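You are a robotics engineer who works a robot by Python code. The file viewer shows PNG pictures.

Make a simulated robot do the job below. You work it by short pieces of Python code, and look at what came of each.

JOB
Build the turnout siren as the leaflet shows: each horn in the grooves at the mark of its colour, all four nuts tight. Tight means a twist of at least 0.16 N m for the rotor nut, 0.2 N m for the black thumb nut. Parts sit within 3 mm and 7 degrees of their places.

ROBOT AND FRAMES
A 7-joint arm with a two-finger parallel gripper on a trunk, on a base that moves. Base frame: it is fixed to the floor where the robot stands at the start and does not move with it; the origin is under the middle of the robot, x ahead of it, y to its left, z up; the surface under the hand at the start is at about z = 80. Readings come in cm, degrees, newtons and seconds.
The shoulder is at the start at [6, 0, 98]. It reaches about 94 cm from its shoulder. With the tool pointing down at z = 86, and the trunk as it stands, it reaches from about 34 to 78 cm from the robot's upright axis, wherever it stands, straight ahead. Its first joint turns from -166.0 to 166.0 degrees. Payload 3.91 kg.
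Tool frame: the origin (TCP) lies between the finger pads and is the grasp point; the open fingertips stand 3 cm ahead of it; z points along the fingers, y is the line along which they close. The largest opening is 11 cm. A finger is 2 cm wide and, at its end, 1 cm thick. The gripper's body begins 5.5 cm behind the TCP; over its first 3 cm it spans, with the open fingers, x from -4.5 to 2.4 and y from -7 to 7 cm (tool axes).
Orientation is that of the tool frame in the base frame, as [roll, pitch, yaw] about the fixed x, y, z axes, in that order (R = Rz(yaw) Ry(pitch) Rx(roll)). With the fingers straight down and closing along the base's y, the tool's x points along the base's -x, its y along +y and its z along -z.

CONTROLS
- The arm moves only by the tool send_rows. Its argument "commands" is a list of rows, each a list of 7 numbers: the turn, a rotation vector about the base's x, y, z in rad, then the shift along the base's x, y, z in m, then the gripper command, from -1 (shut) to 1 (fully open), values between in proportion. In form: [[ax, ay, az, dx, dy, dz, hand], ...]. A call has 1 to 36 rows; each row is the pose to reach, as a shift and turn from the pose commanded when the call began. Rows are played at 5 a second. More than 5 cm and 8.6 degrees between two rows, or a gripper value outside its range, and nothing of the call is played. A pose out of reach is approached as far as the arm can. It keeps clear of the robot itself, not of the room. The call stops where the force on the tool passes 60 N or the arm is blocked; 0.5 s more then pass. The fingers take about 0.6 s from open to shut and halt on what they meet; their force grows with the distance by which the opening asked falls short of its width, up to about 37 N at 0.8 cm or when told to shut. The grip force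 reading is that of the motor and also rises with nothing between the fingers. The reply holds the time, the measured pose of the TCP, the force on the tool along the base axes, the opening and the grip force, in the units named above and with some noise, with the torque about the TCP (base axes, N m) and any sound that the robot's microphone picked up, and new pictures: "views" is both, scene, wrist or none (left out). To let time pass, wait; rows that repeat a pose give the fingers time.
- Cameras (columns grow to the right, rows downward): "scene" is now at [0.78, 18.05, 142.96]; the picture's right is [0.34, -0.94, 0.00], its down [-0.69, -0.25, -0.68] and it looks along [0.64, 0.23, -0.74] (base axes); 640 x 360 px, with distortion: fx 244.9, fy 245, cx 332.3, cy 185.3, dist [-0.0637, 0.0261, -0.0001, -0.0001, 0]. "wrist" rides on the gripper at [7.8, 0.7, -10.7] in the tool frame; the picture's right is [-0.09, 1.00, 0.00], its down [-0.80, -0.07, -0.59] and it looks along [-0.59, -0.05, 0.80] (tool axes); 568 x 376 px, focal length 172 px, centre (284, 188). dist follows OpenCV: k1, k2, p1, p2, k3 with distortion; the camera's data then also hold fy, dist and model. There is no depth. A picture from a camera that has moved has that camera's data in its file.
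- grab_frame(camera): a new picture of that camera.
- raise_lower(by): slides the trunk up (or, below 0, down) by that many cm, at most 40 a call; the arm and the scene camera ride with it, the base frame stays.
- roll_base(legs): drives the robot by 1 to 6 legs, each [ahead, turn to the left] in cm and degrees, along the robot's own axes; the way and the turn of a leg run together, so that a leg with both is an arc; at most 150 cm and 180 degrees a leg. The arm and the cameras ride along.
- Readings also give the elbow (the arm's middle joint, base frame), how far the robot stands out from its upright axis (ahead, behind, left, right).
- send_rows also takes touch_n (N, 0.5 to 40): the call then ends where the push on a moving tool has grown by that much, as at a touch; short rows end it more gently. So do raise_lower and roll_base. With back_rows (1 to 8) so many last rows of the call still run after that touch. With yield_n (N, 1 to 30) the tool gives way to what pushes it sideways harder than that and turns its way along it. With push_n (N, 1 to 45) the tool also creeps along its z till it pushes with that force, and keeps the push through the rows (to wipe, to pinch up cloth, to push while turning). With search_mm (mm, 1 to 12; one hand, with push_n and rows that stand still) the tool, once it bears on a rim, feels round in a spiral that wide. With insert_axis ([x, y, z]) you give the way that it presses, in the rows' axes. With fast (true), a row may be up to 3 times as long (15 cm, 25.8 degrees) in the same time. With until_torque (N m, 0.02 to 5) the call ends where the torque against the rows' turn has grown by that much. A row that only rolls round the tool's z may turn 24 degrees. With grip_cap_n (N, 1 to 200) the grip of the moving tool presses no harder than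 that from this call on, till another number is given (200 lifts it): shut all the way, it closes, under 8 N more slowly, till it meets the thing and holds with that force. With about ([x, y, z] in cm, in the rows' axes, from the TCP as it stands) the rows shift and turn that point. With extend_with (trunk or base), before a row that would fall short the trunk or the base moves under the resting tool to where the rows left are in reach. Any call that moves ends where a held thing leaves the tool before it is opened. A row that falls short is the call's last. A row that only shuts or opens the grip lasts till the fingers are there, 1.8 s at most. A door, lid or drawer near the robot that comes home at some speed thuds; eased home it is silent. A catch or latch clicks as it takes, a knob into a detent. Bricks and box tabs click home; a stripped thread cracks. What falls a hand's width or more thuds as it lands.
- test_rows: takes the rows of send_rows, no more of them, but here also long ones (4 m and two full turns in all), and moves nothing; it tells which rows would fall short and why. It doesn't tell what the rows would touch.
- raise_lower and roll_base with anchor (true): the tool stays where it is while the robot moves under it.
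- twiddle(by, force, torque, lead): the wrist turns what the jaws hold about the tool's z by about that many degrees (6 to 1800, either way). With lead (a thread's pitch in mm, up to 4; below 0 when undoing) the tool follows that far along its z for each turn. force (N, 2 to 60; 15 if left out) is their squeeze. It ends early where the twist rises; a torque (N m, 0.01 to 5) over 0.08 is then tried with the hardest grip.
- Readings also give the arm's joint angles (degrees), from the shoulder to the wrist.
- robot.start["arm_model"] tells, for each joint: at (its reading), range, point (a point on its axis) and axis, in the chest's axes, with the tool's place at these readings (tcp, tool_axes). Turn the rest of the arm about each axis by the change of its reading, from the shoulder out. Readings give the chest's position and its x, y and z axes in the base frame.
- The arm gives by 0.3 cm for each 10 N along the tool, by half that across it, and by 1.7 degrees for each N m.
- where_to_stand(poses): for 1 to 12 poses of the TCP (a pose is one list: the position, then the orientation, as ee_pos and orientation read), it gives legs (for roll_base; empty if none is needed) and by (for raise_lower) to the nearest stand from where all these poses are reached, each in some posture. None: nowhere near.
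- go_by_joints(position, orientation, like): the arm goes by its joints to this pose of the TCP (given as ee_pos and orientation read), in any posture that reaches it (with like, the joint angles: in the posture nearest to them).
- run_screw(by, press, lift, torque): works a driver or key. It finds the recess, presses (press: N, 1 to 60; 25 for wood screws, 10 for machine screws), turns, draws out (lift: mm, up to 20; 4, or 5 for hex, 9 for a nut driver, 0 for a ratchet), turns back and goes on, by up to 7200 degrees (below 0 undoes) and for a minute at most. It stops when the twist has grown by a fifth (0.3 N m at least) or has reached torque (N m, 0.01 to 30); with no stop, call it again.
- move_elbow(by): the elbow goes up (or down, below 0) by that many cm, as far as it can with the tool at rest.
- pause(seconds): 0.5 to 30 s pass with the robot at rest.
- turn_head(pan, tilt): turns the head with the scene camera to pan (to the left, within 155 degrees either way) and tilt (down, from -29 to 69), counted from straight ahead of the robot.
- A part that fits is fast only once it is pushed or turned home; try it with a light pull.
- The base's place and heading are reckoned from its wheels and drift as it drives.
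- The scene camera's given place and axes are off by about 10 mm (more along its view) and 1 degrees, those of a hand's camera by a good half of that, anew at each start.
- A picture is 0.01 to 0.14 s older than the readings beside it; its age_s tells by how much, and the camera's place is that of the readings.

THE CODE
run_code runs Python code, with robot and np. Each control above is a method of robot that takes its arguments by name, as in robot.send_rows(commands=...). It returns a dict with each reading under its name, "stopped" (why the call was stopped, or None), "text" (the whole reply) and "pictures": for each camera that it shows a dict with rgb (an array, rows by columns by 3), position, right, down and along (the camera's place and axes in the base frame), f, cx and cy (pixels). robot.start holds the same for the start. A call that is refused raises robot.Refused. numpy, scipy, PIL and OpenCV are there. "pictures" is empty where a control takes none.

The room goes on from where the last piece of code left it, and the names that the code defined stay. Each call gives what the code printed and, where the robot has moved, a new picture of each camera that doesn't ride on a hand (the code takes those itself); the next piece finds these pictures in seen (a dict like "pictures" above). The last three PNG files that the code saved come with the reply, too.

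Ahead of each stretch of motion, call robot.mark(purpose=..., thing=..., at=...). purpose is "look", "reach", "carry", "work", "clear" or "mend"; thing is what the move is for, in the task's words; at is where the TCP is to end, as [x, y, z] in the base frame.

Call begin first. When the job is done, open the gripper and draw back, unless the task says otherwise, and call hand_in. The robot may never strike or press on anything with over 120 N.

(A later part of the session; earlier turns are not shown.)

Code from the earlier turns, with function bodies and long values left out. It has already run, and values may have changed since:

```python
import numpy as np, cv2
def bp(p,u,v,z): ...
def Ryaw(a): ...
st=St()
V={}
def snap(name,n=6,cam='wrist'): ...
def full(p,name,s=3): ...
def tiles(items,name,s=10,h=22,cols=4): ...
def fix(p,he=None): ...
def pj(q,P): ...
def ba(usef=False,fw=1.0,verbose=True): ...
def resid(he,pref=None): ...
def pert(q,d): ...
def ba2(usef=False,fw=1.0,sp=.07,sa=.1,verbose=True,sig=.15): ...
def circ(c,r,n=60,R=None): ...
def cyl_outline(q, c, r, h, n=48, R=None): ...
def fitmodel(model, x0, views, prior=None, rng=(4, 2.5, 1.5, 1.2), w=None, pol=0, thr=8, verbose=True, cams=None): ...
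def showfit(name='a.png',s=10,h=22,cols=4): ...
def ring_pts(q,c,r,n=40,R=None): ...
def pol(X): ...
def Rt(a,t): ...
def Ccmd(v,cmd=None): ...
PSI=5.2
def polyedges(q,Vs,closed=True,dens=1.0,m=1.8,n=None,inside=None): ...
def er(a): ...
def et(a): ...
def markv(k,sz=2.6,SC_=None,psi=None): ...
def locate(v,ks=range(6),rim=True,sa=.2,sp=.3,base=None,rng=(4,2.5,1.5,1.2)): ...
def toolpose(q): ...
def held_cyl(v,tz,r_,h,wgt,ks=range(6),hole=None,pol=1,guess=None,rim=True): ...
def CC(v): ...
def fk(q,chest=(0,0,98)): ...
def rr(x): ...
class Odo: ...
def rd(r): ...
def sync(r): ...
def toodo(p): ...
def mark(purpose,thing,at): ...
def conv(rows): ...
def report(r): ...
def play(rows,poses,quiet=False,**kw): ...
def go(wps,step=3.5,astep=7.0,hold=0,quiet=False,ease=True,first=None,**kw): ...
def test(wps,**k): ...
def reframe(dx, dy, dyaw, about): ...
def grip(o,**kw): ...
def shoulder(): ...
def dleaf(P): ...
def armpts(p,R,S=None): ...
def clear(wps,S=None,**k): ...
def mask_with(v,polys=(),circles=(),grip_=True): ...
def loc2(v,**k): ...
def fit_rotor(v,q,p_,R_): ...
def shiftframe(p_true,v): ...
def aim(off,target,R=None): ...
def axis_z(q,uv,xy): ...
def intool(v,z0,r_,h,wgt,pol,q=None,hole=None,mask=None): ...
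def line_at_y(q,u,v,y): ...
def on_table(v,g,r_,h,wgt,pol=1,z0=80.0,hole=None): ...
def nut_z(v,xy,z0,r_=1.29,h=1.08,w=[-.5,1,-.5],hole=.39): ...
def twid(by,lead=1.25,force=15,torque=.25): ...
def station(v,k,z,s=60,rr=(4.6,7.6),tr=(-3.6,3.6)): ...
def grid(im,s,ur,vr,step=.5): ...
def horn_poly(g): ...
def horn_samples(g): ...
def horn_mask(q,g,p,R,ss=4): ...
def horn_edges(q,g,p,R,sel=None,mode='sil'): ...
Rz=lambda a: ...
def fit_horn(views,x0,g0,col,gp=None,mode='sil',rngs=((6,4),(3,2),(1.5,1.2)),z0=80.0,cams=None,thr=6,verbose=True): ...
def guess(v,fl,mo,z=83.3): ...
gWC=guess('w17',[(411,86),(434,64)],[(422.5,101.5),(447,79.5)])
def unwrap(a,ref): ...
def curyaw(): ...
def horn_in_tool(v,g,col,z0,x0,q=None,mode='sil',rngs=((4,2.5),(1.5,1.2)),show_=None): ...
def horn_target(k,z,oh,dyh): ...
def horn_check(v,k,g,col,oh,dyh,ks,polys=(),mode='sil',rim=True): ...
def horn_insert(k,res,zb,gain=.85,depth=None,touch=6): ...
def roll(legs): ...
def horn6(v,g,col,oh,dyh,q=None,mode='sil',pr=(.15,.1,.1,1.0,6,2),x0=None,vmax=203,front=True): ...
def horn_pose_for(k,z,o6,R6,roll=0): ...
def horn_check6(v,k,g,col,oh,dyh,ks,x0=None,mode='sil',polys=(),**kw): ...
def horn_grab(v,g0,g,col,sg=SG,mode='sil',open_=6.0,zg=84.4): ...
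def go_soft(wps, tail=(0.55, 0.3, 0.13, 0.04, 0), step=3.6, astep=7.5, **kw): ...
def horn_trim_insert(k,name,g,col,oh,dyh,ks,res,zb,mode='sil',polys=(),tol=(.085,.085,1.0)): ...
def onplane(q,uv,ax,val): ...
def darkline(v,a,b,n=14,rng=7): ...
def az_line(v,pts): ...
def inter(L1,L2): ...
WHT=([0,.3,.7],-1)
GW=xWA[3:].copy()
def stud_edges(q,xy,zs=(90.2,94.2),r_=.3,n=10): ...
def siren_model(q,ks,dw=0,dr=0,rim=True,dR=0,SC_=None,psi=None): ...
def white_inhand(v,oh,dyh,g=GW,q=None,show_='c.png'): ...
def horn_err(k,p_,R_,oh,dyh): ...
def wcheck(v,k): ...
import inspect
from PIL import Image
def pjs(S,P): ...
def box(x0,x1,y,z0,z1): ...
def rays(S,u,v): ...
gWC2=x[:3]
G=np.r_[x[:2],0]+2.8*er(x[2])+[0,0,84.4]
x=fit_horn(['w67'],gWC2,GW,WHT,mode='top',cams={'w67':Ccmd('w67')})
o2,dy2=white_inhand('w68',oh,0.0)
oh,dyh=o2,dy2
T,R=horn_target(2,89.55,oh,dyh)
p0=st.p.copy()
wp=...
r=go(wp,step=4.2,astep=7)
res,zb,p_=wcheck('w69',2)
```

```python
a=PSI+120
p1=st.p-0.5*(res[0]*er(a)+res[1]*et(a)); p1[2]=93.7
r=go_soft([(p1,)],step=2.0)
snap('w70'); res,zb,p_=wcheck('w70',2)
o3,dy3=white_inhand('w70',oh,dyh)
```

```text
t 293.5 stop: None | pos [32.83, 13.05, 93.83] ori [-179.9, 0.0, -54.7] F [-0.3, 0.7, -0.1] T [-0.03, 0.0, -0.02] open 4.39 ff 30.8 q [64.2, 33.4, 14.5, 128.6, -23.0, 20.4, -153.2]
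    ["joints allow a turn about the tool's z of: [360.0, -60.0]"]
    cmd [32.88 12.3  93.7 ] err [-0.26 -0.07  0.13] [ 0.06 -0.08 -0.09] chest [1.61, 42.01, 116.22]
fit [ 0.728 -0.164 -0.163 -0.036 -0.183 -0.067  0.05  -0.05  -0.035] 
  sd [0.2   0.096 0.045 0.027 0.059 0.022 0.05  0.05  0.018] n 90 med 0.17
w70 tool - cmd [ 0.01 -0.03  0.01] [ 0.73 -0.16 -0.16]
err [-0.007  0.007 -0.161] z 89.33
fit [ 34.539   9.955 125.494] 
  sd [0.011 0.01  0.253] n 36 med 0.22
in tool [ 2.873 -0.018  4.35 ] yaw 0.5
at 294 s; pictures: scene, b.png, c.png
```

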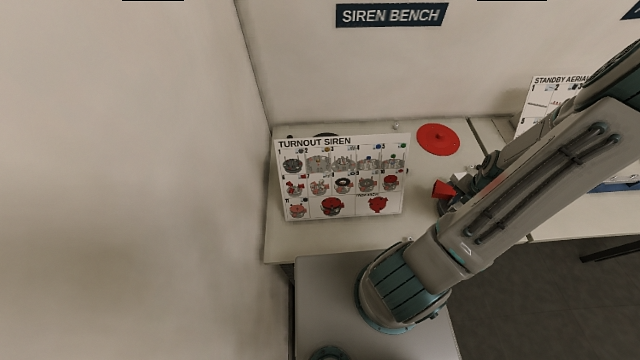

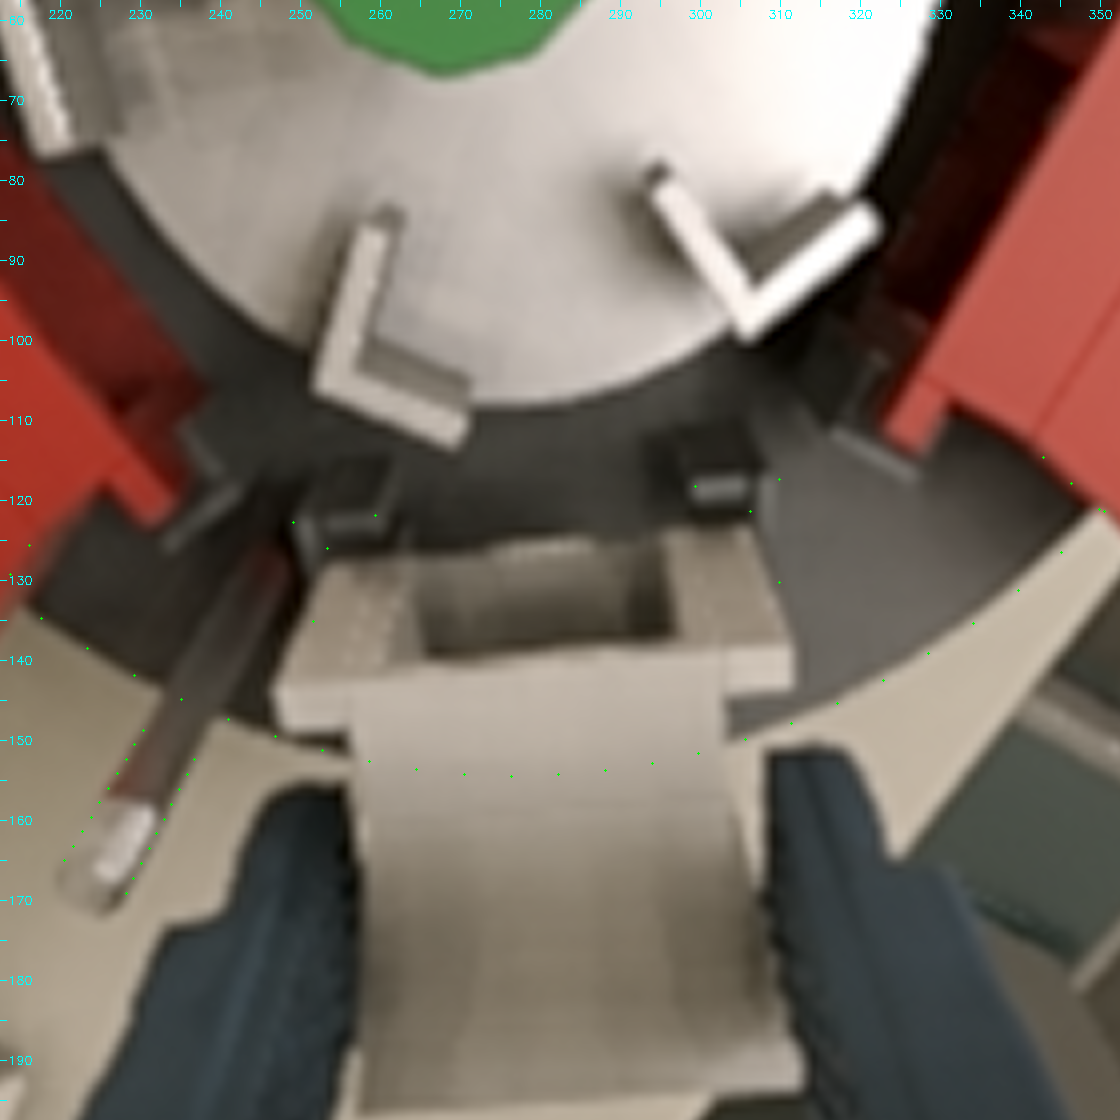

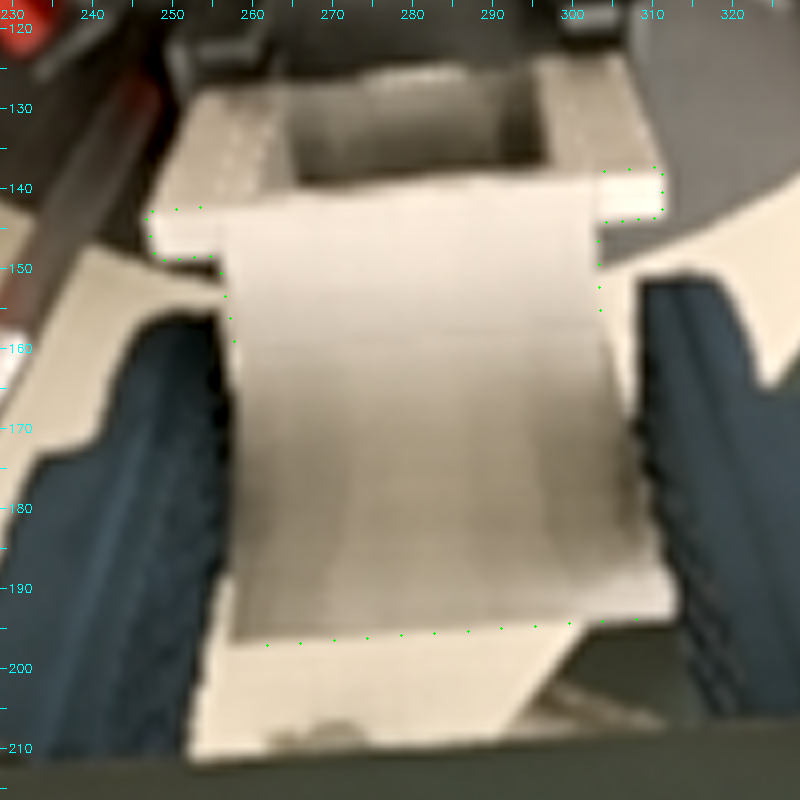

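```python
p1=st.p.copy()-[0,0,.2]
r=go([(p1,),(np.r_[p1[:2],90.15],)],step=.22,ease=False,touch_n=5)
snap('w71'); res,zb,p_=wcheck('w71',2); print(res,zb)
o3,dy3=white_inhand('w71',oh,dyh)
```

```text
t 297.6 stop: stopped in row 17: the force on the tool changed by as much as was asked; the commanded pose now lies on the row's line, as far along as the tool got | pos [32.91, 13.2, 90.65] ori [-179.9, 0.0, -54.7] F [0.0, -0.4, 1.4] T [0.03, 0.0, 0.0] open 4.39 ff 30.4 q [61.4, 38.1, 11.2, 127.9, -25.4, 16.0, -150.9]
    ["joints allow a turn about the tool's z of: [360.0, -60.0]", "stopped in row 17: the force on the tool changed by as much as was asked; the commanded pose now lies on the row's line, as far along as the tool got"]
    cmd [32.88 12.3  90.65] err [-0.18  0.08 -0.  ] [ 0.06 -0.08 -0.09] chest [1.6, 42.02, 116.21]
fit [ 0.006 -0.012 -0.193  0.051 -0.048 -0.107  0.05  -0.05  -0.04 ] 
  sd [0.105 0.053 0.038 0.014 0.028 0.018 0.05  0.05  0.011] n 84 med 0.12
w71 tool - cmd [ 0.07 -0.03 -0.11] [ 0.01 -0.01 -0.19]
err [-0.081 -0.    -0.193] z 86.19
[-0.08065952 -0.00038195 -0.19336988] 86.19429636630359
fit [ 34.524   9.965 125.562] 
  sd [0.009 0.008 0.233] n 40 med 0.24
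in tool [ 2.857 -0.011  4.35 ] yaw 0.57
at 298 s; pictures: scene, b.png, c.png
```

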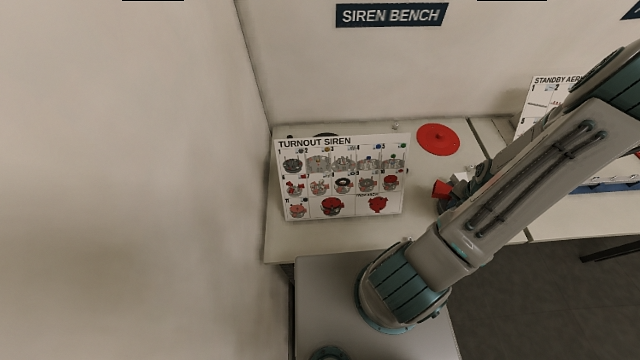

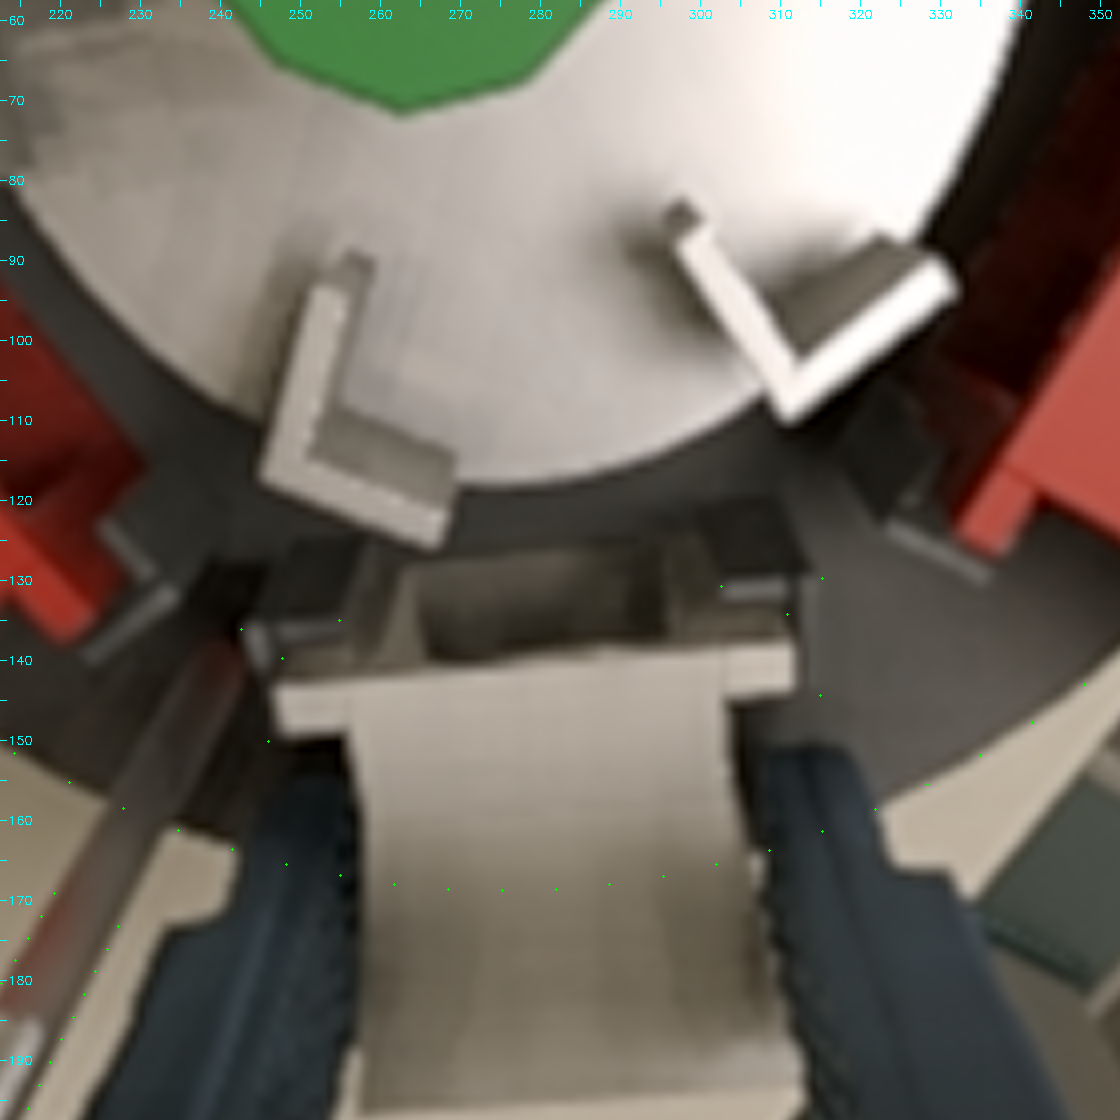

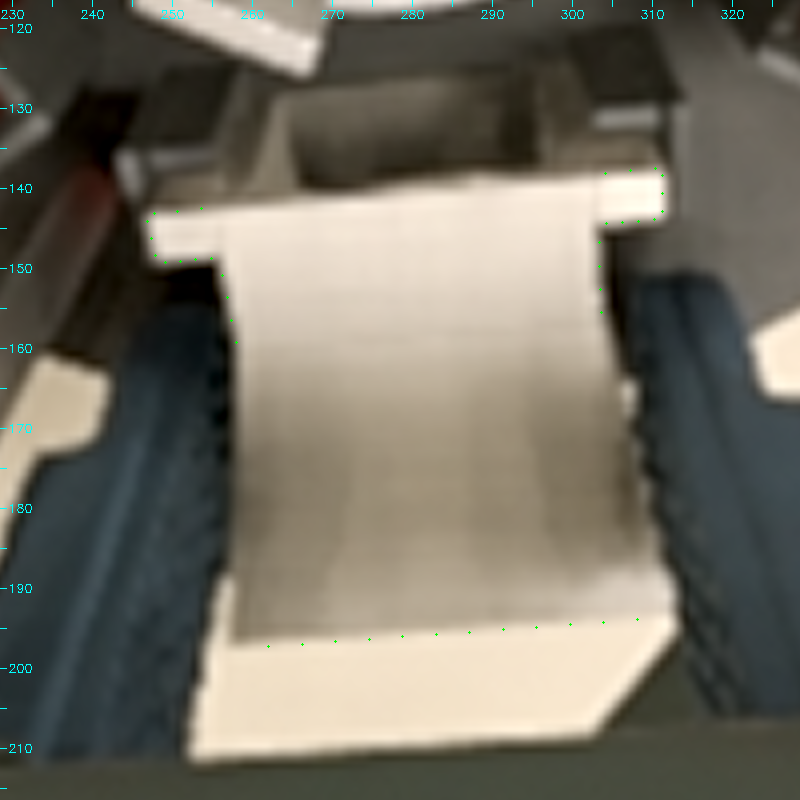

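```python
print(shiftframe(p_*[1,1,0]+[0,0,V['w71']['cmd'][0][2]],'w71'))
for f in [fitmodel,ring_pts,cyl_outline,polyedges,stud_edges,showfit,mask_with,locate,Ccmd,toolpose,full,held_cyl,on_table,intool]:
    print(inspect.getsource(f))
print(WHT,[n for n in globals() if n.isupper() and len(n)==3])
```

```text
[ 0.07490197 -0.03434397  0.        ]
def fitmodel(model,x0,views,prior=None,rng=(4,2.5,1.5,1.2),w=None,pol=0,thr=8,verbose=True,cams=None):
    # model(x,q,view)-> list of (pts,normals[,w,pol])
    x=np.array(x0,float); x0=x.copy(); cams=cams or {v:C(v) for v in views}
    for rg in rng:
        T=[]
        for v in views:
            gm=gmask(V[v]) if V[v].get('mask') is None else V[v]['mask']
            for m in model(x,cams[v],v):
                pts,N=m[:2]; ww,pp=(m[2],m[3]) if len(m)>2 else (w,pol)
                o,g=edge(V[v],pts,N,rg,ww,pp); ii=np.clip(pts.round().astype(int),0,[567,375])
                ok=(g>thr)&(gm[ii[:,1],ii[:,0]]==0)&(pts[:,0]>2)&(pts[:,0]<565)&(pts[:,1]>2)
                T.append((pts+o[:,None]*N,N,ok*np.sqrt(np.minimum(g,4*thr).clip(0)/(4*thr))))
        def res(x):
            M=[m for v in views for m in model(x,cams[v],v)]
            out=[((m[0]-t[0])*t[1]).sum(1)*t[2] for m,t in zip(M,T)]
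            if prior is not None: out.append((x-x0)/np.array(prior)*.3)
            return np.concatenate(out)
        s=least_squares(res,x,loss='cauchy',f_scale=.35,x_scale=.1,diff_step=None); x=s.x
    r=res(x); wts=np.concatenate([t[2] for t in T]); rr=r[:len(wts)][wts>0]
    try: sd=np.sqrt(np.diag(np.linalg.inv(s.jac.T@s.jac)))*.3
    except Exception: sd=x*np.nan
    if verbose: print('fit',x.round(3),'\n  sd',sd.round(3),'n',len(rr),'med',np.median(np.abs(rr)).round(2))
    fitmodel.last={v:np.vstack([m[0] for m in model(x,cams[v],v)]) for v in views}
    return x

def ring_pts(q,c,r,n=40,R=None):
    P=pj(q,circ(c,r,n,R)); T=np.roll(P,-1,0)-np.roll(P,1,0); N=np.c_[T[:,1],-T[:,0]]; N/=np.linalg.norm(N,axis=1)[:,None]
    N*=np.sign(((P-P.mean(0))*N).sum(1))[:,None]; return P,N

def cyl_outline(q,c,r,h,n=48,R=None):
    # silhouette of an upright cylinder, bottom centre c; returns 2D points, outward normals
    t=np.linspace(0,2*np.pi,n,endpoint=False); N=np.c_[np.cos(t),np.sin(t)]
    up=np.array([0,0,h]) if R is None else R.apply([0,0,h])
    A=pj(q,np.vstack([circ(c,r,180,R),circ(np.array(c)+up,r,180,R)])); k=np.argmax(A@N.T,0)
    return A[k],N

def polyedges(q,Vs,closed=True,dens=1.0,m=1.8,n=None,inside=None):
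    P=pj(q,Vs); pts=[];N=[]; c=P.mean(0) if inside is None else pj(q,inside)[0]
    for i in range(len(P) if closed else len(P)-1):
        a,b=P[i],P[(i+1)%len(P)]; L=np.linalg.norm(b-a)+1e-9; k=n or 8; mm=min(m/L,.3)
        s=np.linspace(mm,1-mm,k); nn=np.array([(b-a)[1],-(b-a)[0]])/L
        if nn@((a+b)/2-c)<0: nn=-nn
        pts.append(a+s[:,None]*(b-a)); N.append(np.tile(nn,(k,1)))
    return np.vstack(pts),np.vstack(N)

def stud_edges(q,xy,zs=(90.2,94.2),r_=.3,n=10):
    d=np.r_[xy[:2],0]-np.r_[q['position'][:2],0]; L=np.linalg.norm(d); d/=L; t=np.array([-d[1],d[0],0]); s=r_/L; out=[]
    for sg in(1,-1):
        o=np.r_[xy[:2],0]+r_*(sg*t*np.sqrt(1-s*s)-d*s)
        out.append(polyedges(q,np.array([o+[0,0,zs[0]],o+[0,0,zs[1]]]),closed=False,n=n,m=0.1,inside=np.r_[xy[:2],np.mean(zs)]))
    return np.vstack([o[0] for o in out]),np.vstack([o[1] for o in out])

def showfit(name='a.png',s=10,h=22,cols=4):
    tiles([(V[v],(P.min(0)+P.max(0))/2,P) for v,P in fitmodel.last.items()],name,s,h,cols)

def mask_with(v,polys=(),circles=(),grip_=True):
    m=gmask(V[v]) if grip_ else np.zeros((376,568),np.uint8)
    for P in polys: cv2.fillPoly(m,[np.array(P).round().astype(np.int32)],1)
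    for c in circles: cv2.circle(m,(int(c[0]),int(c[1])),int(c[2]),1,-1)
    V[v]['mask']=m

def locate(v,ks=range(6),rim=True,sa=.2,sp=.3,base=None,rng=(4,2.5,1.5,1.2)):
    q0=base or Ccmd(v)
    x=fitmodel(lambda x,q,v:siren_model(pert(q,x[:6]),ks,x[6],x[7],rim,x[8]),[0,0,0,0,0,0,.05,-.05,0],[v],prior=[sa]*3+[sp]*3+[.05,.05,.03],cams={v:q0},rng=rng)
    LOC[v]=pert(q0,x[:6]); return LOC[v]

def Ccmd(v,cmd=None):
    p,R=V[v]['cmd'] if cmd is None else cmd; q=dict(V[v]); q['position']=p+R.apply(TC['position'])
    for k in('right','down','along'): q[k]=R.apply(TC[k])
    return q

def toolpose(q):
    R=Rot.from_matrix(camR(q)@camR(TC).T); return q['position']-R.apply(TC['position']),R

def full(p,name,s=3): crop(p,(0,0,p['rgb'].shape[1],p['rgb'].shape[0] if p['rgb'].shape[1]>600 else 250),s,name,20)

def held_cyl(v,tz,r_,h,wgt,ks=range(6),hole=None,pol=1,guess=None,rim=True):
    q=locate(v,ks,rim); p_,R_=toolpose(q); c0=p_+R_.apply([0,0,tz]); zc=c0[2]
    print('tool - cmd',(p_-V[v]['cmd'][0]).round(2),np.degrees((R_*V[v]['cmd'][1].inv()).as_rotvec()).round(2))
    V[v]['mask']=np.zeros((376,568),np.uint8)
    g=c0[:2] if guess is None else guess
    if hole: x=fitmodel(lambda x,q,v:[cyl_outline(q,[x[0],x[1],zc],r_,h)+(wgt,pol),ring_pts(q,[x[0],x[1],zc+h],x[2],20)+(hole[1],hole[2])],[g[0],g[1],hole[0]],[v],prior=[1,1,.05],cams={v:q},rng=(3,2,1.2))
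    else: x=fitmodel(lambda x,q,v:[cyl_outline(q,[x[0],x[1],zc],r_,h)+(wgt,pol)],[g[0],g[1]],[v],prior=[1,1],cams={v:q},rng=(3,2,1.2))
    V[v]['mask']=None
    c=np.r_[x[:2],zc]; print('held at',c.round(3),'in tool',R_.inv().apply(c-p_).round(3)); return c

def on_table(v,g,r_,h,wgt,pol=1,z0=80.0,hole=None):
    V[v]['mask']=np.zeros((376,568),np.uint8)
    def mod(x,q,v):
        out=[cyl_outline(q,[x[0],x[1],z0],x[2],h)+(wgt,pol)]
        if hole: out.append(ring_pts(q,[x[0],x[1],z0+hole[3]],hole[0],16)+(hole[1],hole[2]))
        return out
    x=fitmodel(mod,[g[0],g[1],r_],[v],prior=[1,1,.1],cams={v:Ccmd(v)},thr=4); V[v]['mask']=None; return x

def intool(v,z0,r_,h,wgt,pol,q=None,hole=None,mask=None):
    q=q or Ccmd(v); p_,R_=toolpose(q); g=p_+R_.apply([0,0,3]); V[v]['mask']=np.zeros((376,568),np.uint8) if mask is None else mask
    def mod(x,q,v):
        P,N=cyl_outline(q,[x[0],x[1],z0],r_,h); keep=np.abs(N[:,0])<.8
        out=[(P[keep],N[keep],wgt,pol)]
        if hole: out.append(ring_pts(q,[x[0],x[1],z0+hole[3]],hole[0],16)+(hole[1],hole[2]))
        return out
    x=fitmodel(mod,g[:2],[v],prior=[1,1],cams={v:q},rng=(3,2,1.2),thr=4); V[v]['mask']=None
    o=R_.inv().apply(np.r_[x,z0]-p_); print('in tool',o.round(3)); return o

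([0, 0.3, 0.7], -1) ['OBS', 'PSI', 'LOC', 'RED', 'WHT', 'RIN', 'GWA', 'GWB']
at 298 s; pictures: none, as the robot has not moved
```

```python
def hole_through(q,c,r,h,n=48,R=None):
    # outline of what is seen through an upright hole = intersection of the two projected circles
    up=np.array([0,0,h]) if R is None else R.apply([0,0,h])
    A=pj(q,circ(c,r,120,R)); B=pj(q,circ(np.array(c)+up,r,120,R)); m=(A.mean(0)+B.mean(0))/2
    t=np.linspace(0,2*np.pi,n,endpoint=False)
    def rad(P):
        d=P-m; return np.interp(t,np.arctan2(d[:,1],d[:,0])%(2*np.pi),np.linalg.norm(d,axis=1),period=2*np.pi)
    rr=np.minimum(rad(A),rad(B)); P=m+rr[:,None]*np.c_[np.cos(t),np.sin(t)]
    T=np.roll(P,-1,0)-np.roll(P,1,0); N=np.c_[T[:,1],-T[:,0]]; N/=np.linalg.norm(N,axis=1)[:,None]; N*=np.sign(((P-m)*N).sum(1))[:,None]
    return P,N
LUM=[.3,.4,.3]
def ringmod(x,q,v,z0=80.0):
    c=[x[0],x[1],z0]
    return [cyl_outline(q,c,x[2],x[4],90)+(LUM,1),hole_through(q,c,x[3],x[4])+(LUM,-1)]
vs=['w66']
x=fitmodel(ringmod,[68.3,52.8,9.2,3.8,.6],vs,prior=[2,2,1,1,.5],cams={v:Ccmd(v) for v in vs},rng=(7,4,2,1.2))
tiles([(V['w66'],(216,80),fitmodel.last['w66'])],'a.png',8,70)
for v,px in[('w66',(171.6,78.8)),('w66',(235.7,134)),('w67',(162.8,133.2)),('w68',(127.2,134.8))]:
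    P=bp(Ccmd(v),*px,80+x[4]); d=P[:2]-x[:2]; print(v,P.round(2),np.linalg.norm(d).round(2),np.degrees(np.arctan2(d[1],d[0])).round(1))
tiles([(V['w68'],(127,135),[]),(V['w68'],(195,50),[]),(V['w68'],(30,65),[]),(V['w67'],(163,133),[]),(V['w67'],(65,40),[]),(V['w66'],(225,30),[])],'b.png',10,25,3)
```

```text
fit [69.413 53.853  8.979  4.214  0.653] 
  sd [0.016 0.013 0.023 0.012 0.073] n 116 med 0.08
w66 [71.48 46.47 80.65] 7.67 -74.4
w66 [74.69 59.21 80.65] 7.52 45.5
w67 [74.69 59.51 80.65] 7.73 47.0
w68 [74.72 59.52 80.65] 7.76 46.8
at 298 s; pictures: a.png, b.png
```

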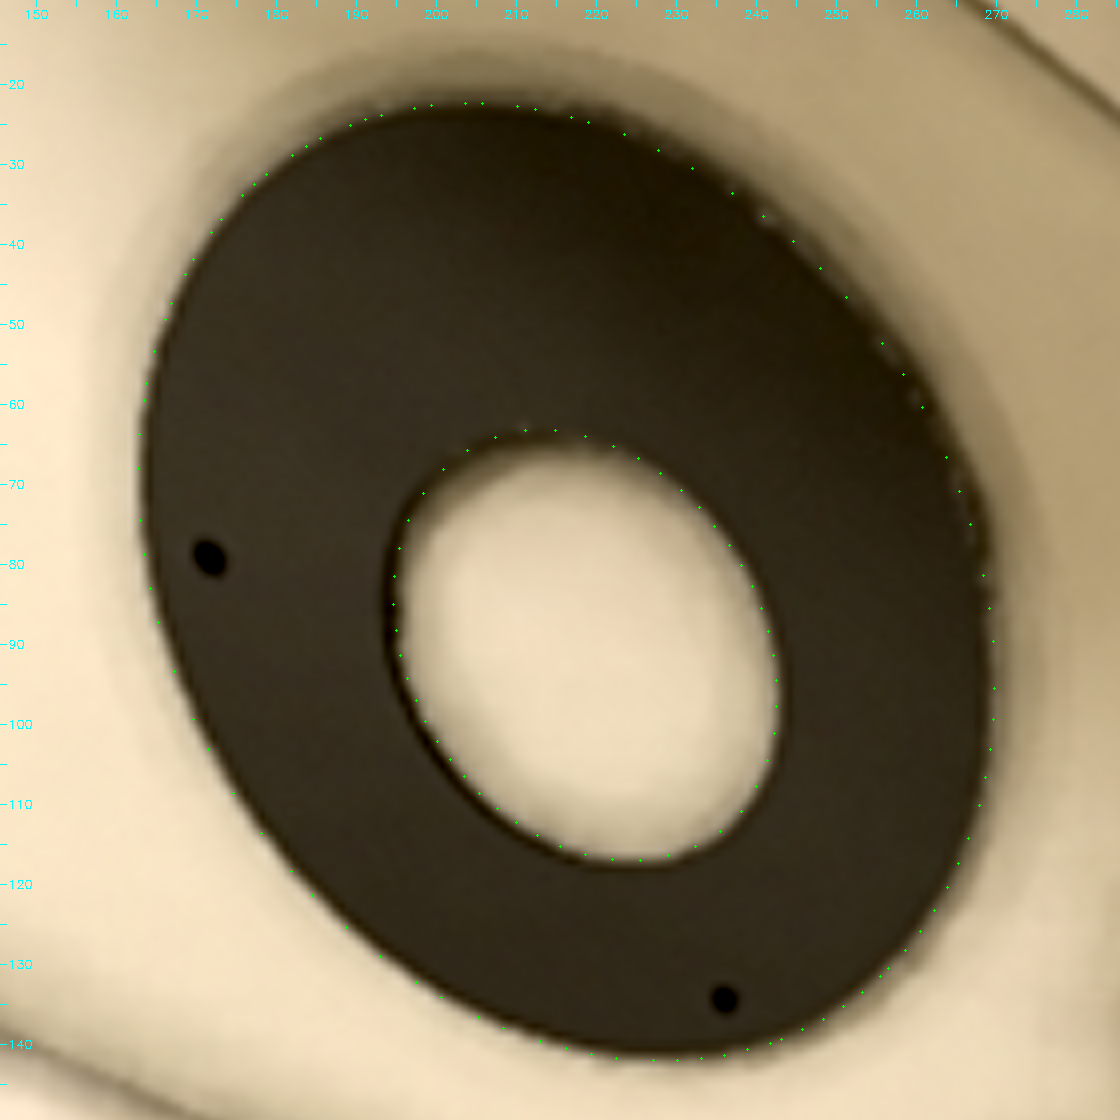

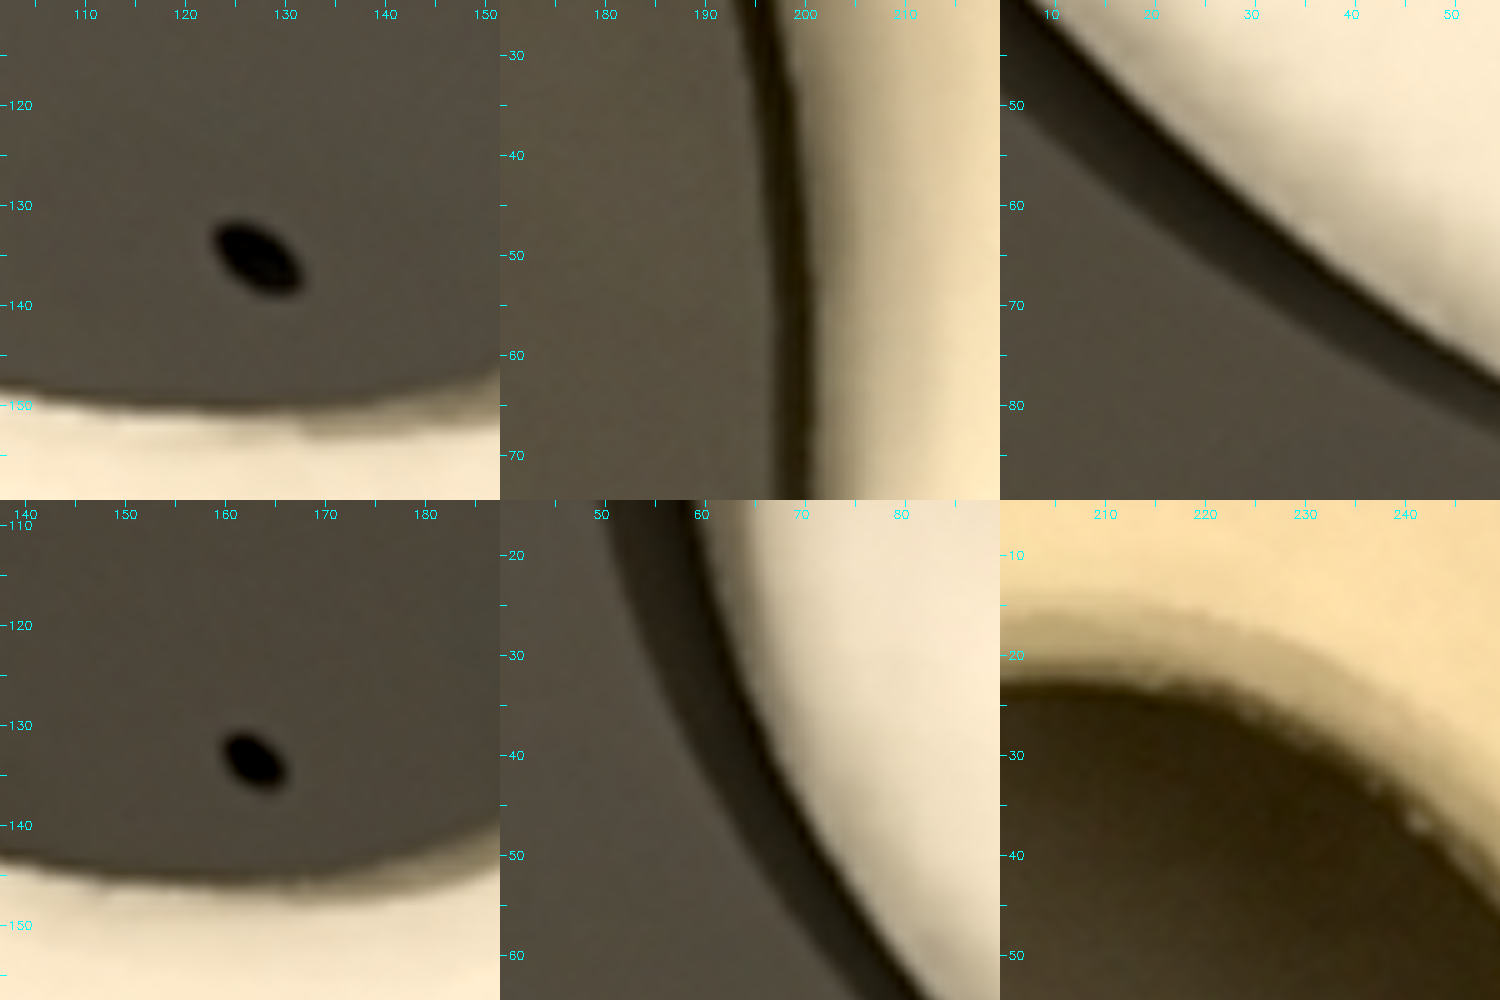

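```python
def facing(q,c,r,n,inner):
    t=np.linspace(0,2*np.pi,n,endpoint=False); P=np.array(c)+r*np.c_[np.cos(t),np.sin(t),0*t]; nrm=np.c_[np.cos(t),np.sin(t),0*t]*(-1 if inner else 1)
    d=q['position']-P; return (d*nrm).sum(1)/np.linalg.norm(d,axis=1)
def ringfull(x,q,v,sel={}):
    c=np.array([x[0],x[1],80.]); up=np.array([0,0,x[4]])
    out=[cyl_outline(q,c,x[2],x[4],90)+(LUM,1),hole_through(q,c,x[3],x[4])+(LUM,-1)]
    for r_,inner in((x[2],False),(x[3],True)):
        key=(v,inner)
        if key not in sel: sel[key]=facing(q,c,r_,90,inner)>.35
        P,N=ring_pts(q,c+up,r_,90); k=sel[key]
        if k.any(): out.append((P[k],N[k],LUM,1 if inner else -1))
    for k in HK[v]: out.append(ring_pts(q,c+up+x[6]*er(x[5]+120*k),x[7],16)+(LUM,1))
    return out
HK={'w66':[0,2],'w67':[0],'w68':[0]}
def ringfit(v,x0,pr):
    return fitmodel(lambda x,q,v:ringfull(x[6:],pert(q,np.r_[x[:6]]),v),np.r_[np.zeros(6),x0],[v],prior=[.2,.2,.001,.001,.001,.1]+pr,cams={v:Ccmd(v)},rng=(3,2,1.2),thr=3)
for v in['w66','w67','w68']:
    x=ringfit(v,[69.42,53.9,8.98,4.2,.8,46,7.63,.36],[1,1,.2,.2,.3,5,.1,.1])
    if v=='w68': tiles([(V[v],(110,80),fitmodel.last[v])],'a.png',6,100)
it=[]
for v in['w17','w18','w55','w57','w66','w69']:
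    P=pj(Ccmd(v),[np.array([69.3,53.6,80.8])+7.63*er(46+120*k) for k in range(3)]); print(v,P.round(0).tolist())
    if 0<P[1][0]<568 and 0<P[1][1]<376: it.append((V[v],P[1],[]))
tiles(it,'b.png',12,15)
```

```text
fit [-0.248 -0.252  0.    -0.     0.     0.001 69.576 53.695  8.967  4.244  0.785 46.015  7.622  0.266] 
  sd [0.263 0.282 0.001 0.001 0.001 0.097 0.191 0.172 0.032 0.018 0.049 0.155 0.031 0.01 ] n 174 med 0.09
fit [ 0.004 -0.26  -0.    -0.    -0.     0.028 69.58  54.112  8.947  4.183  0.723 45.88   7.556  0.31 ] 
  sd [0.121 0.137 0.001 0.001 0.001 0.103 0.069 0.087 0.052 0.025 0.014 0.147 0.044 0.009] n 113 med 0.09
fit [-0.015 -0.36  -0.    -0.    -0.     0.012 69.599 54.062  8.989  4.211  0.738 45.995  7.603  0.328] 
  sd [0.154 0.174 0.001 0.001 0.001 0.09  0.066 0.101 0.061 0.033 0.014 0.136 0.052 0.007] n 75 med 0.06
w17 [[359.0, 123.0], [343.0, 64.0], [305.0, 121.0]]
w18 [[523.0, 101.0], [571.0, -92.0], [400.0, 98.0]]
w55 [[606.0, 200.0], [680.0, 111.0], [521.0, 194.0]]
w57 [[500.0, 252.0], [532.0, 214.0], [456.0, 243.0]]
w66 [[235.0, 134.0], [244.0, 52.0], [170.0, 78.0]]
w69 [[22.0, 206.0], [88.0, 216.0], [26.0, 170.0]]
at 298 s; pictures: a.png, b.png
```

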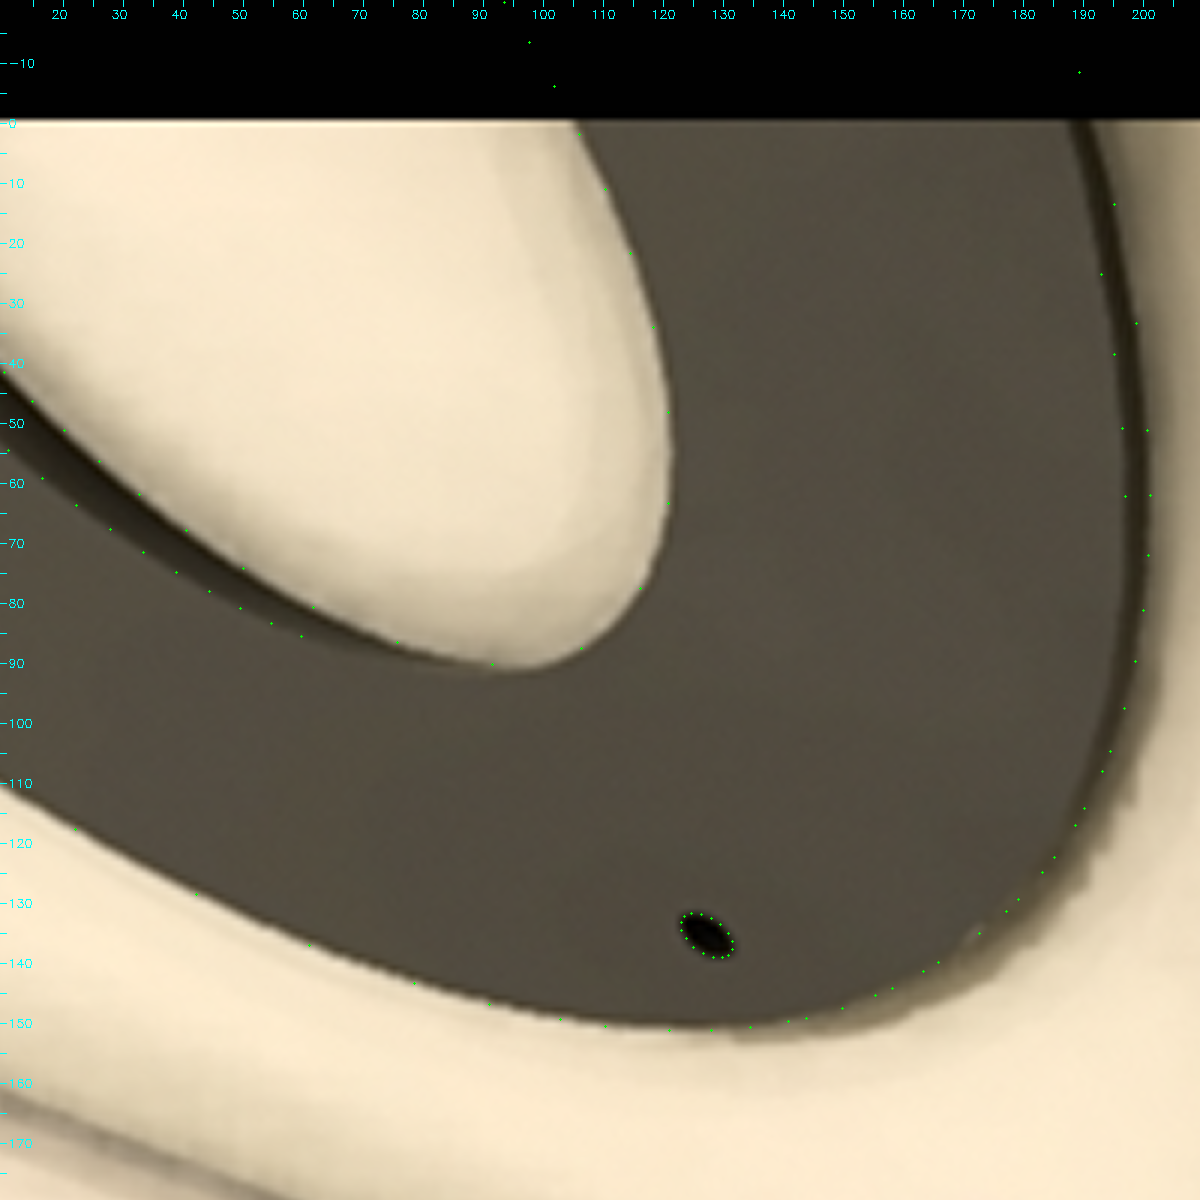

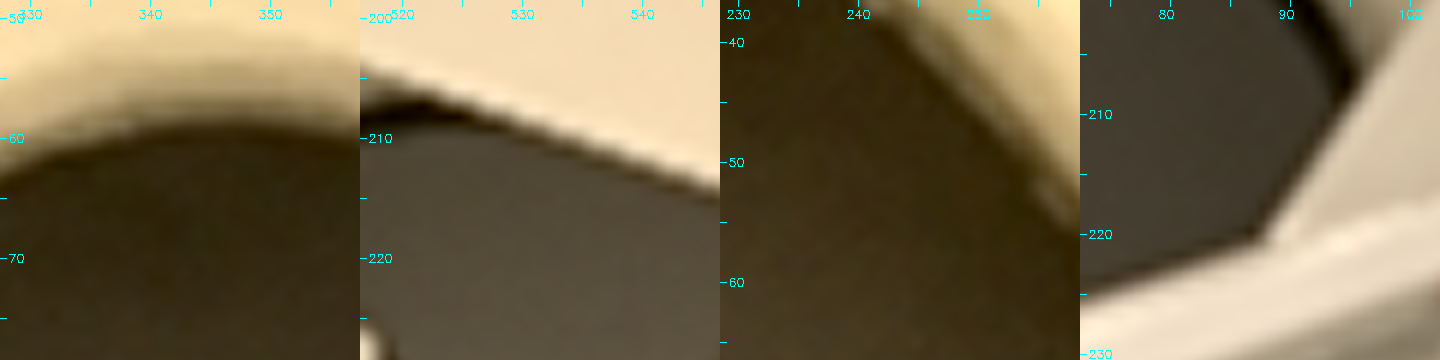

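```python
def rect(v,c,z,half=11,s=28,q=None,lo=None,hi=None):
    q=q or Ccmd(v); g=np.arange(-half,half,1/s); X,Y=np.meshgrid(-g,-g,indexing='ij')   # up = +x, left = +y
    P=pj(q,np.c_[X.ravel()+c[0],Y.ravel()+c[1],np.full(X.size,z)]).astype(np.float32).reshape(len(g),len(g),2)
    a=cv2.remap(V[v]['f32'].astype(np.float32),P[...,0],P[...,1],cv2.INTER_CUBIC)
    if hi: a=(a-lo)/(hi-lo)*255
    return np.clip(a,0,255).astype(np.uint8)
ims=[rect(v,[69.4,53.8],80.75,lo=10,hi=60) for v in['w66','w17','w69','w57','w67','w18']]
Image.fromarray(np.vstack([np.hstack(ims[:3]),np.hstack(ims[3:])])).save('a.png')
print([k for k in V if not k.startswith('w')], [k for k in V][:12])
```

```text
['s1', 's2', 's3', 'S0', 's66'] ['w0', 'w1', 'w2', 'w3', 'w4', 'w5', 's1', 'w5b', 'w6', 'w7', 'w8', 'w9']
at 298 s; pictures: a.png
```

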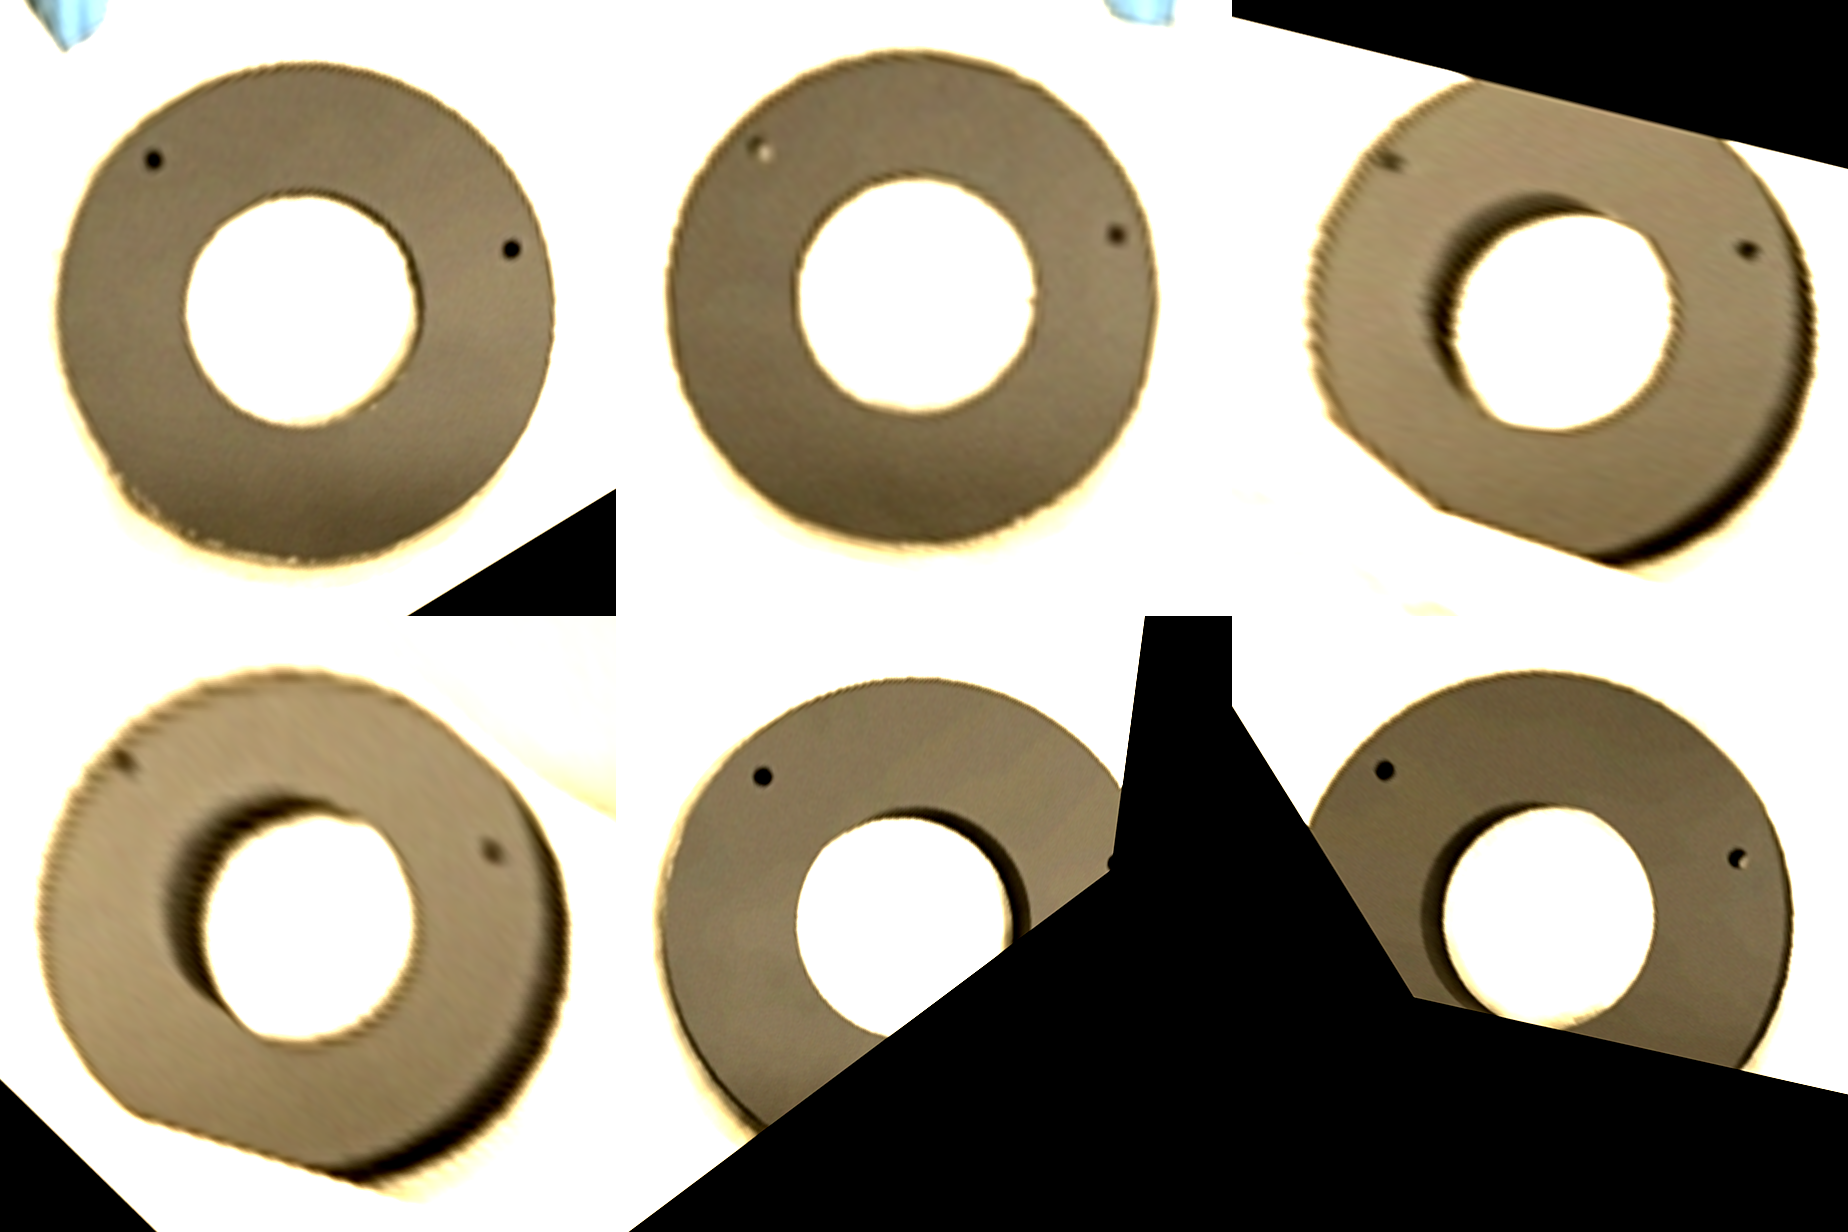

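```python
A0=np.array([37.45,69.6,80.3]); A1=np.array([37.45,28.3,80.3]); B0=np.array([52.5,69.6,106.3])
def leafpt(u,w): return A0+np.outer(u,A1-A0)+np.outer(w,B0-A0)
best=[]
for v in V:
    if not v.startswith('w') or 'cmd' not in V[v]: continue
    q=Ccmd(v); P=leafpt([.42,.58,.5,.5],[.42,.42,.3,.55]); 
    if ((P-q['position'])@q['along']).min()<1: continue
    n=np.cross(A1-A0,B0-A0); n/=np.linalg.norm(n)
    u=pj(q,P)
    if (u[:,0]>0).all() and (u[:,0]<568).all() and (u[:,1]>0).all() and (u[:,1]<376).all(): best.append((round(float(np.linalg.norm(u[0]-u[1])*np.linalg.norm(u[2]-u[3])),0),v,round(float((q['position']-P[0])@n),1),u.mean(0).round().tolist()))
print(sorted(best)[::-1][:12])
```

```text
[(14158.0, 'w4', 20.4, [77.0, 107.0]), (4375.0, 'w43', 23.0, [303.0, 302.0]), (3619.0, 'w51', 22.7, [341.0, 309.0]), (2222.0, 'w3', 23.3, [206.0, 148.0]), (978.0, 'w16', 27.8, [289.0, 138.0]), (955.0, 'w71', 11.4, [110.0, 317.0]), (895.0, 'w70', 13.0, [124.0, 296.0]), (871.0, 'w2', 21.5, [258.0, 231.0]), (756.0, 'w69', 15.7, [145.0, 266.0]), (741.0, 'w1', 23.7, [431.0, 226.0]), (678.0, 'w28', 18.3, [453.0, 271.0]), (640.0, 'w27', 19.3, [446.0, 261.0])]
at 298 s; pictures: none, as the robot has not moved
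```

```python
def leafrect(v,u0=0,u1=1,w0=0,w1=1,s=40):
    q=Ccmd(v); W=int((u1-u0)*41.3*s); H=int((w1-w0)*30*s); U,Wv=np.meshgrid(np.linspace(u0,u1,W),np.linspace(w1,w0,H))
    P=pj(q,leafpt(U.ravel(),Wv.ravel())).astype(np.float32).reshape(H,W,2)
    return np.clip(cv2.remap(V[v]['f32'].astype(np.float32),P[...,0],P[...,1],cv2.INTER_CUBIC),0,255).astype(np.uint8)
a=leafrect('w4',.3,1.02,0,.7,55); Image.fromarray((255*(a/255.)**.7).astype(np.uint8)).save('a.png')
a=leafrect('w3',0,1.02,0,1,38); Image.fromarray((255*(a/255.)**.7).astype(np.uint8)).save('b.png')
```

```text
at 298 s; pictures: a.png, b.png
```

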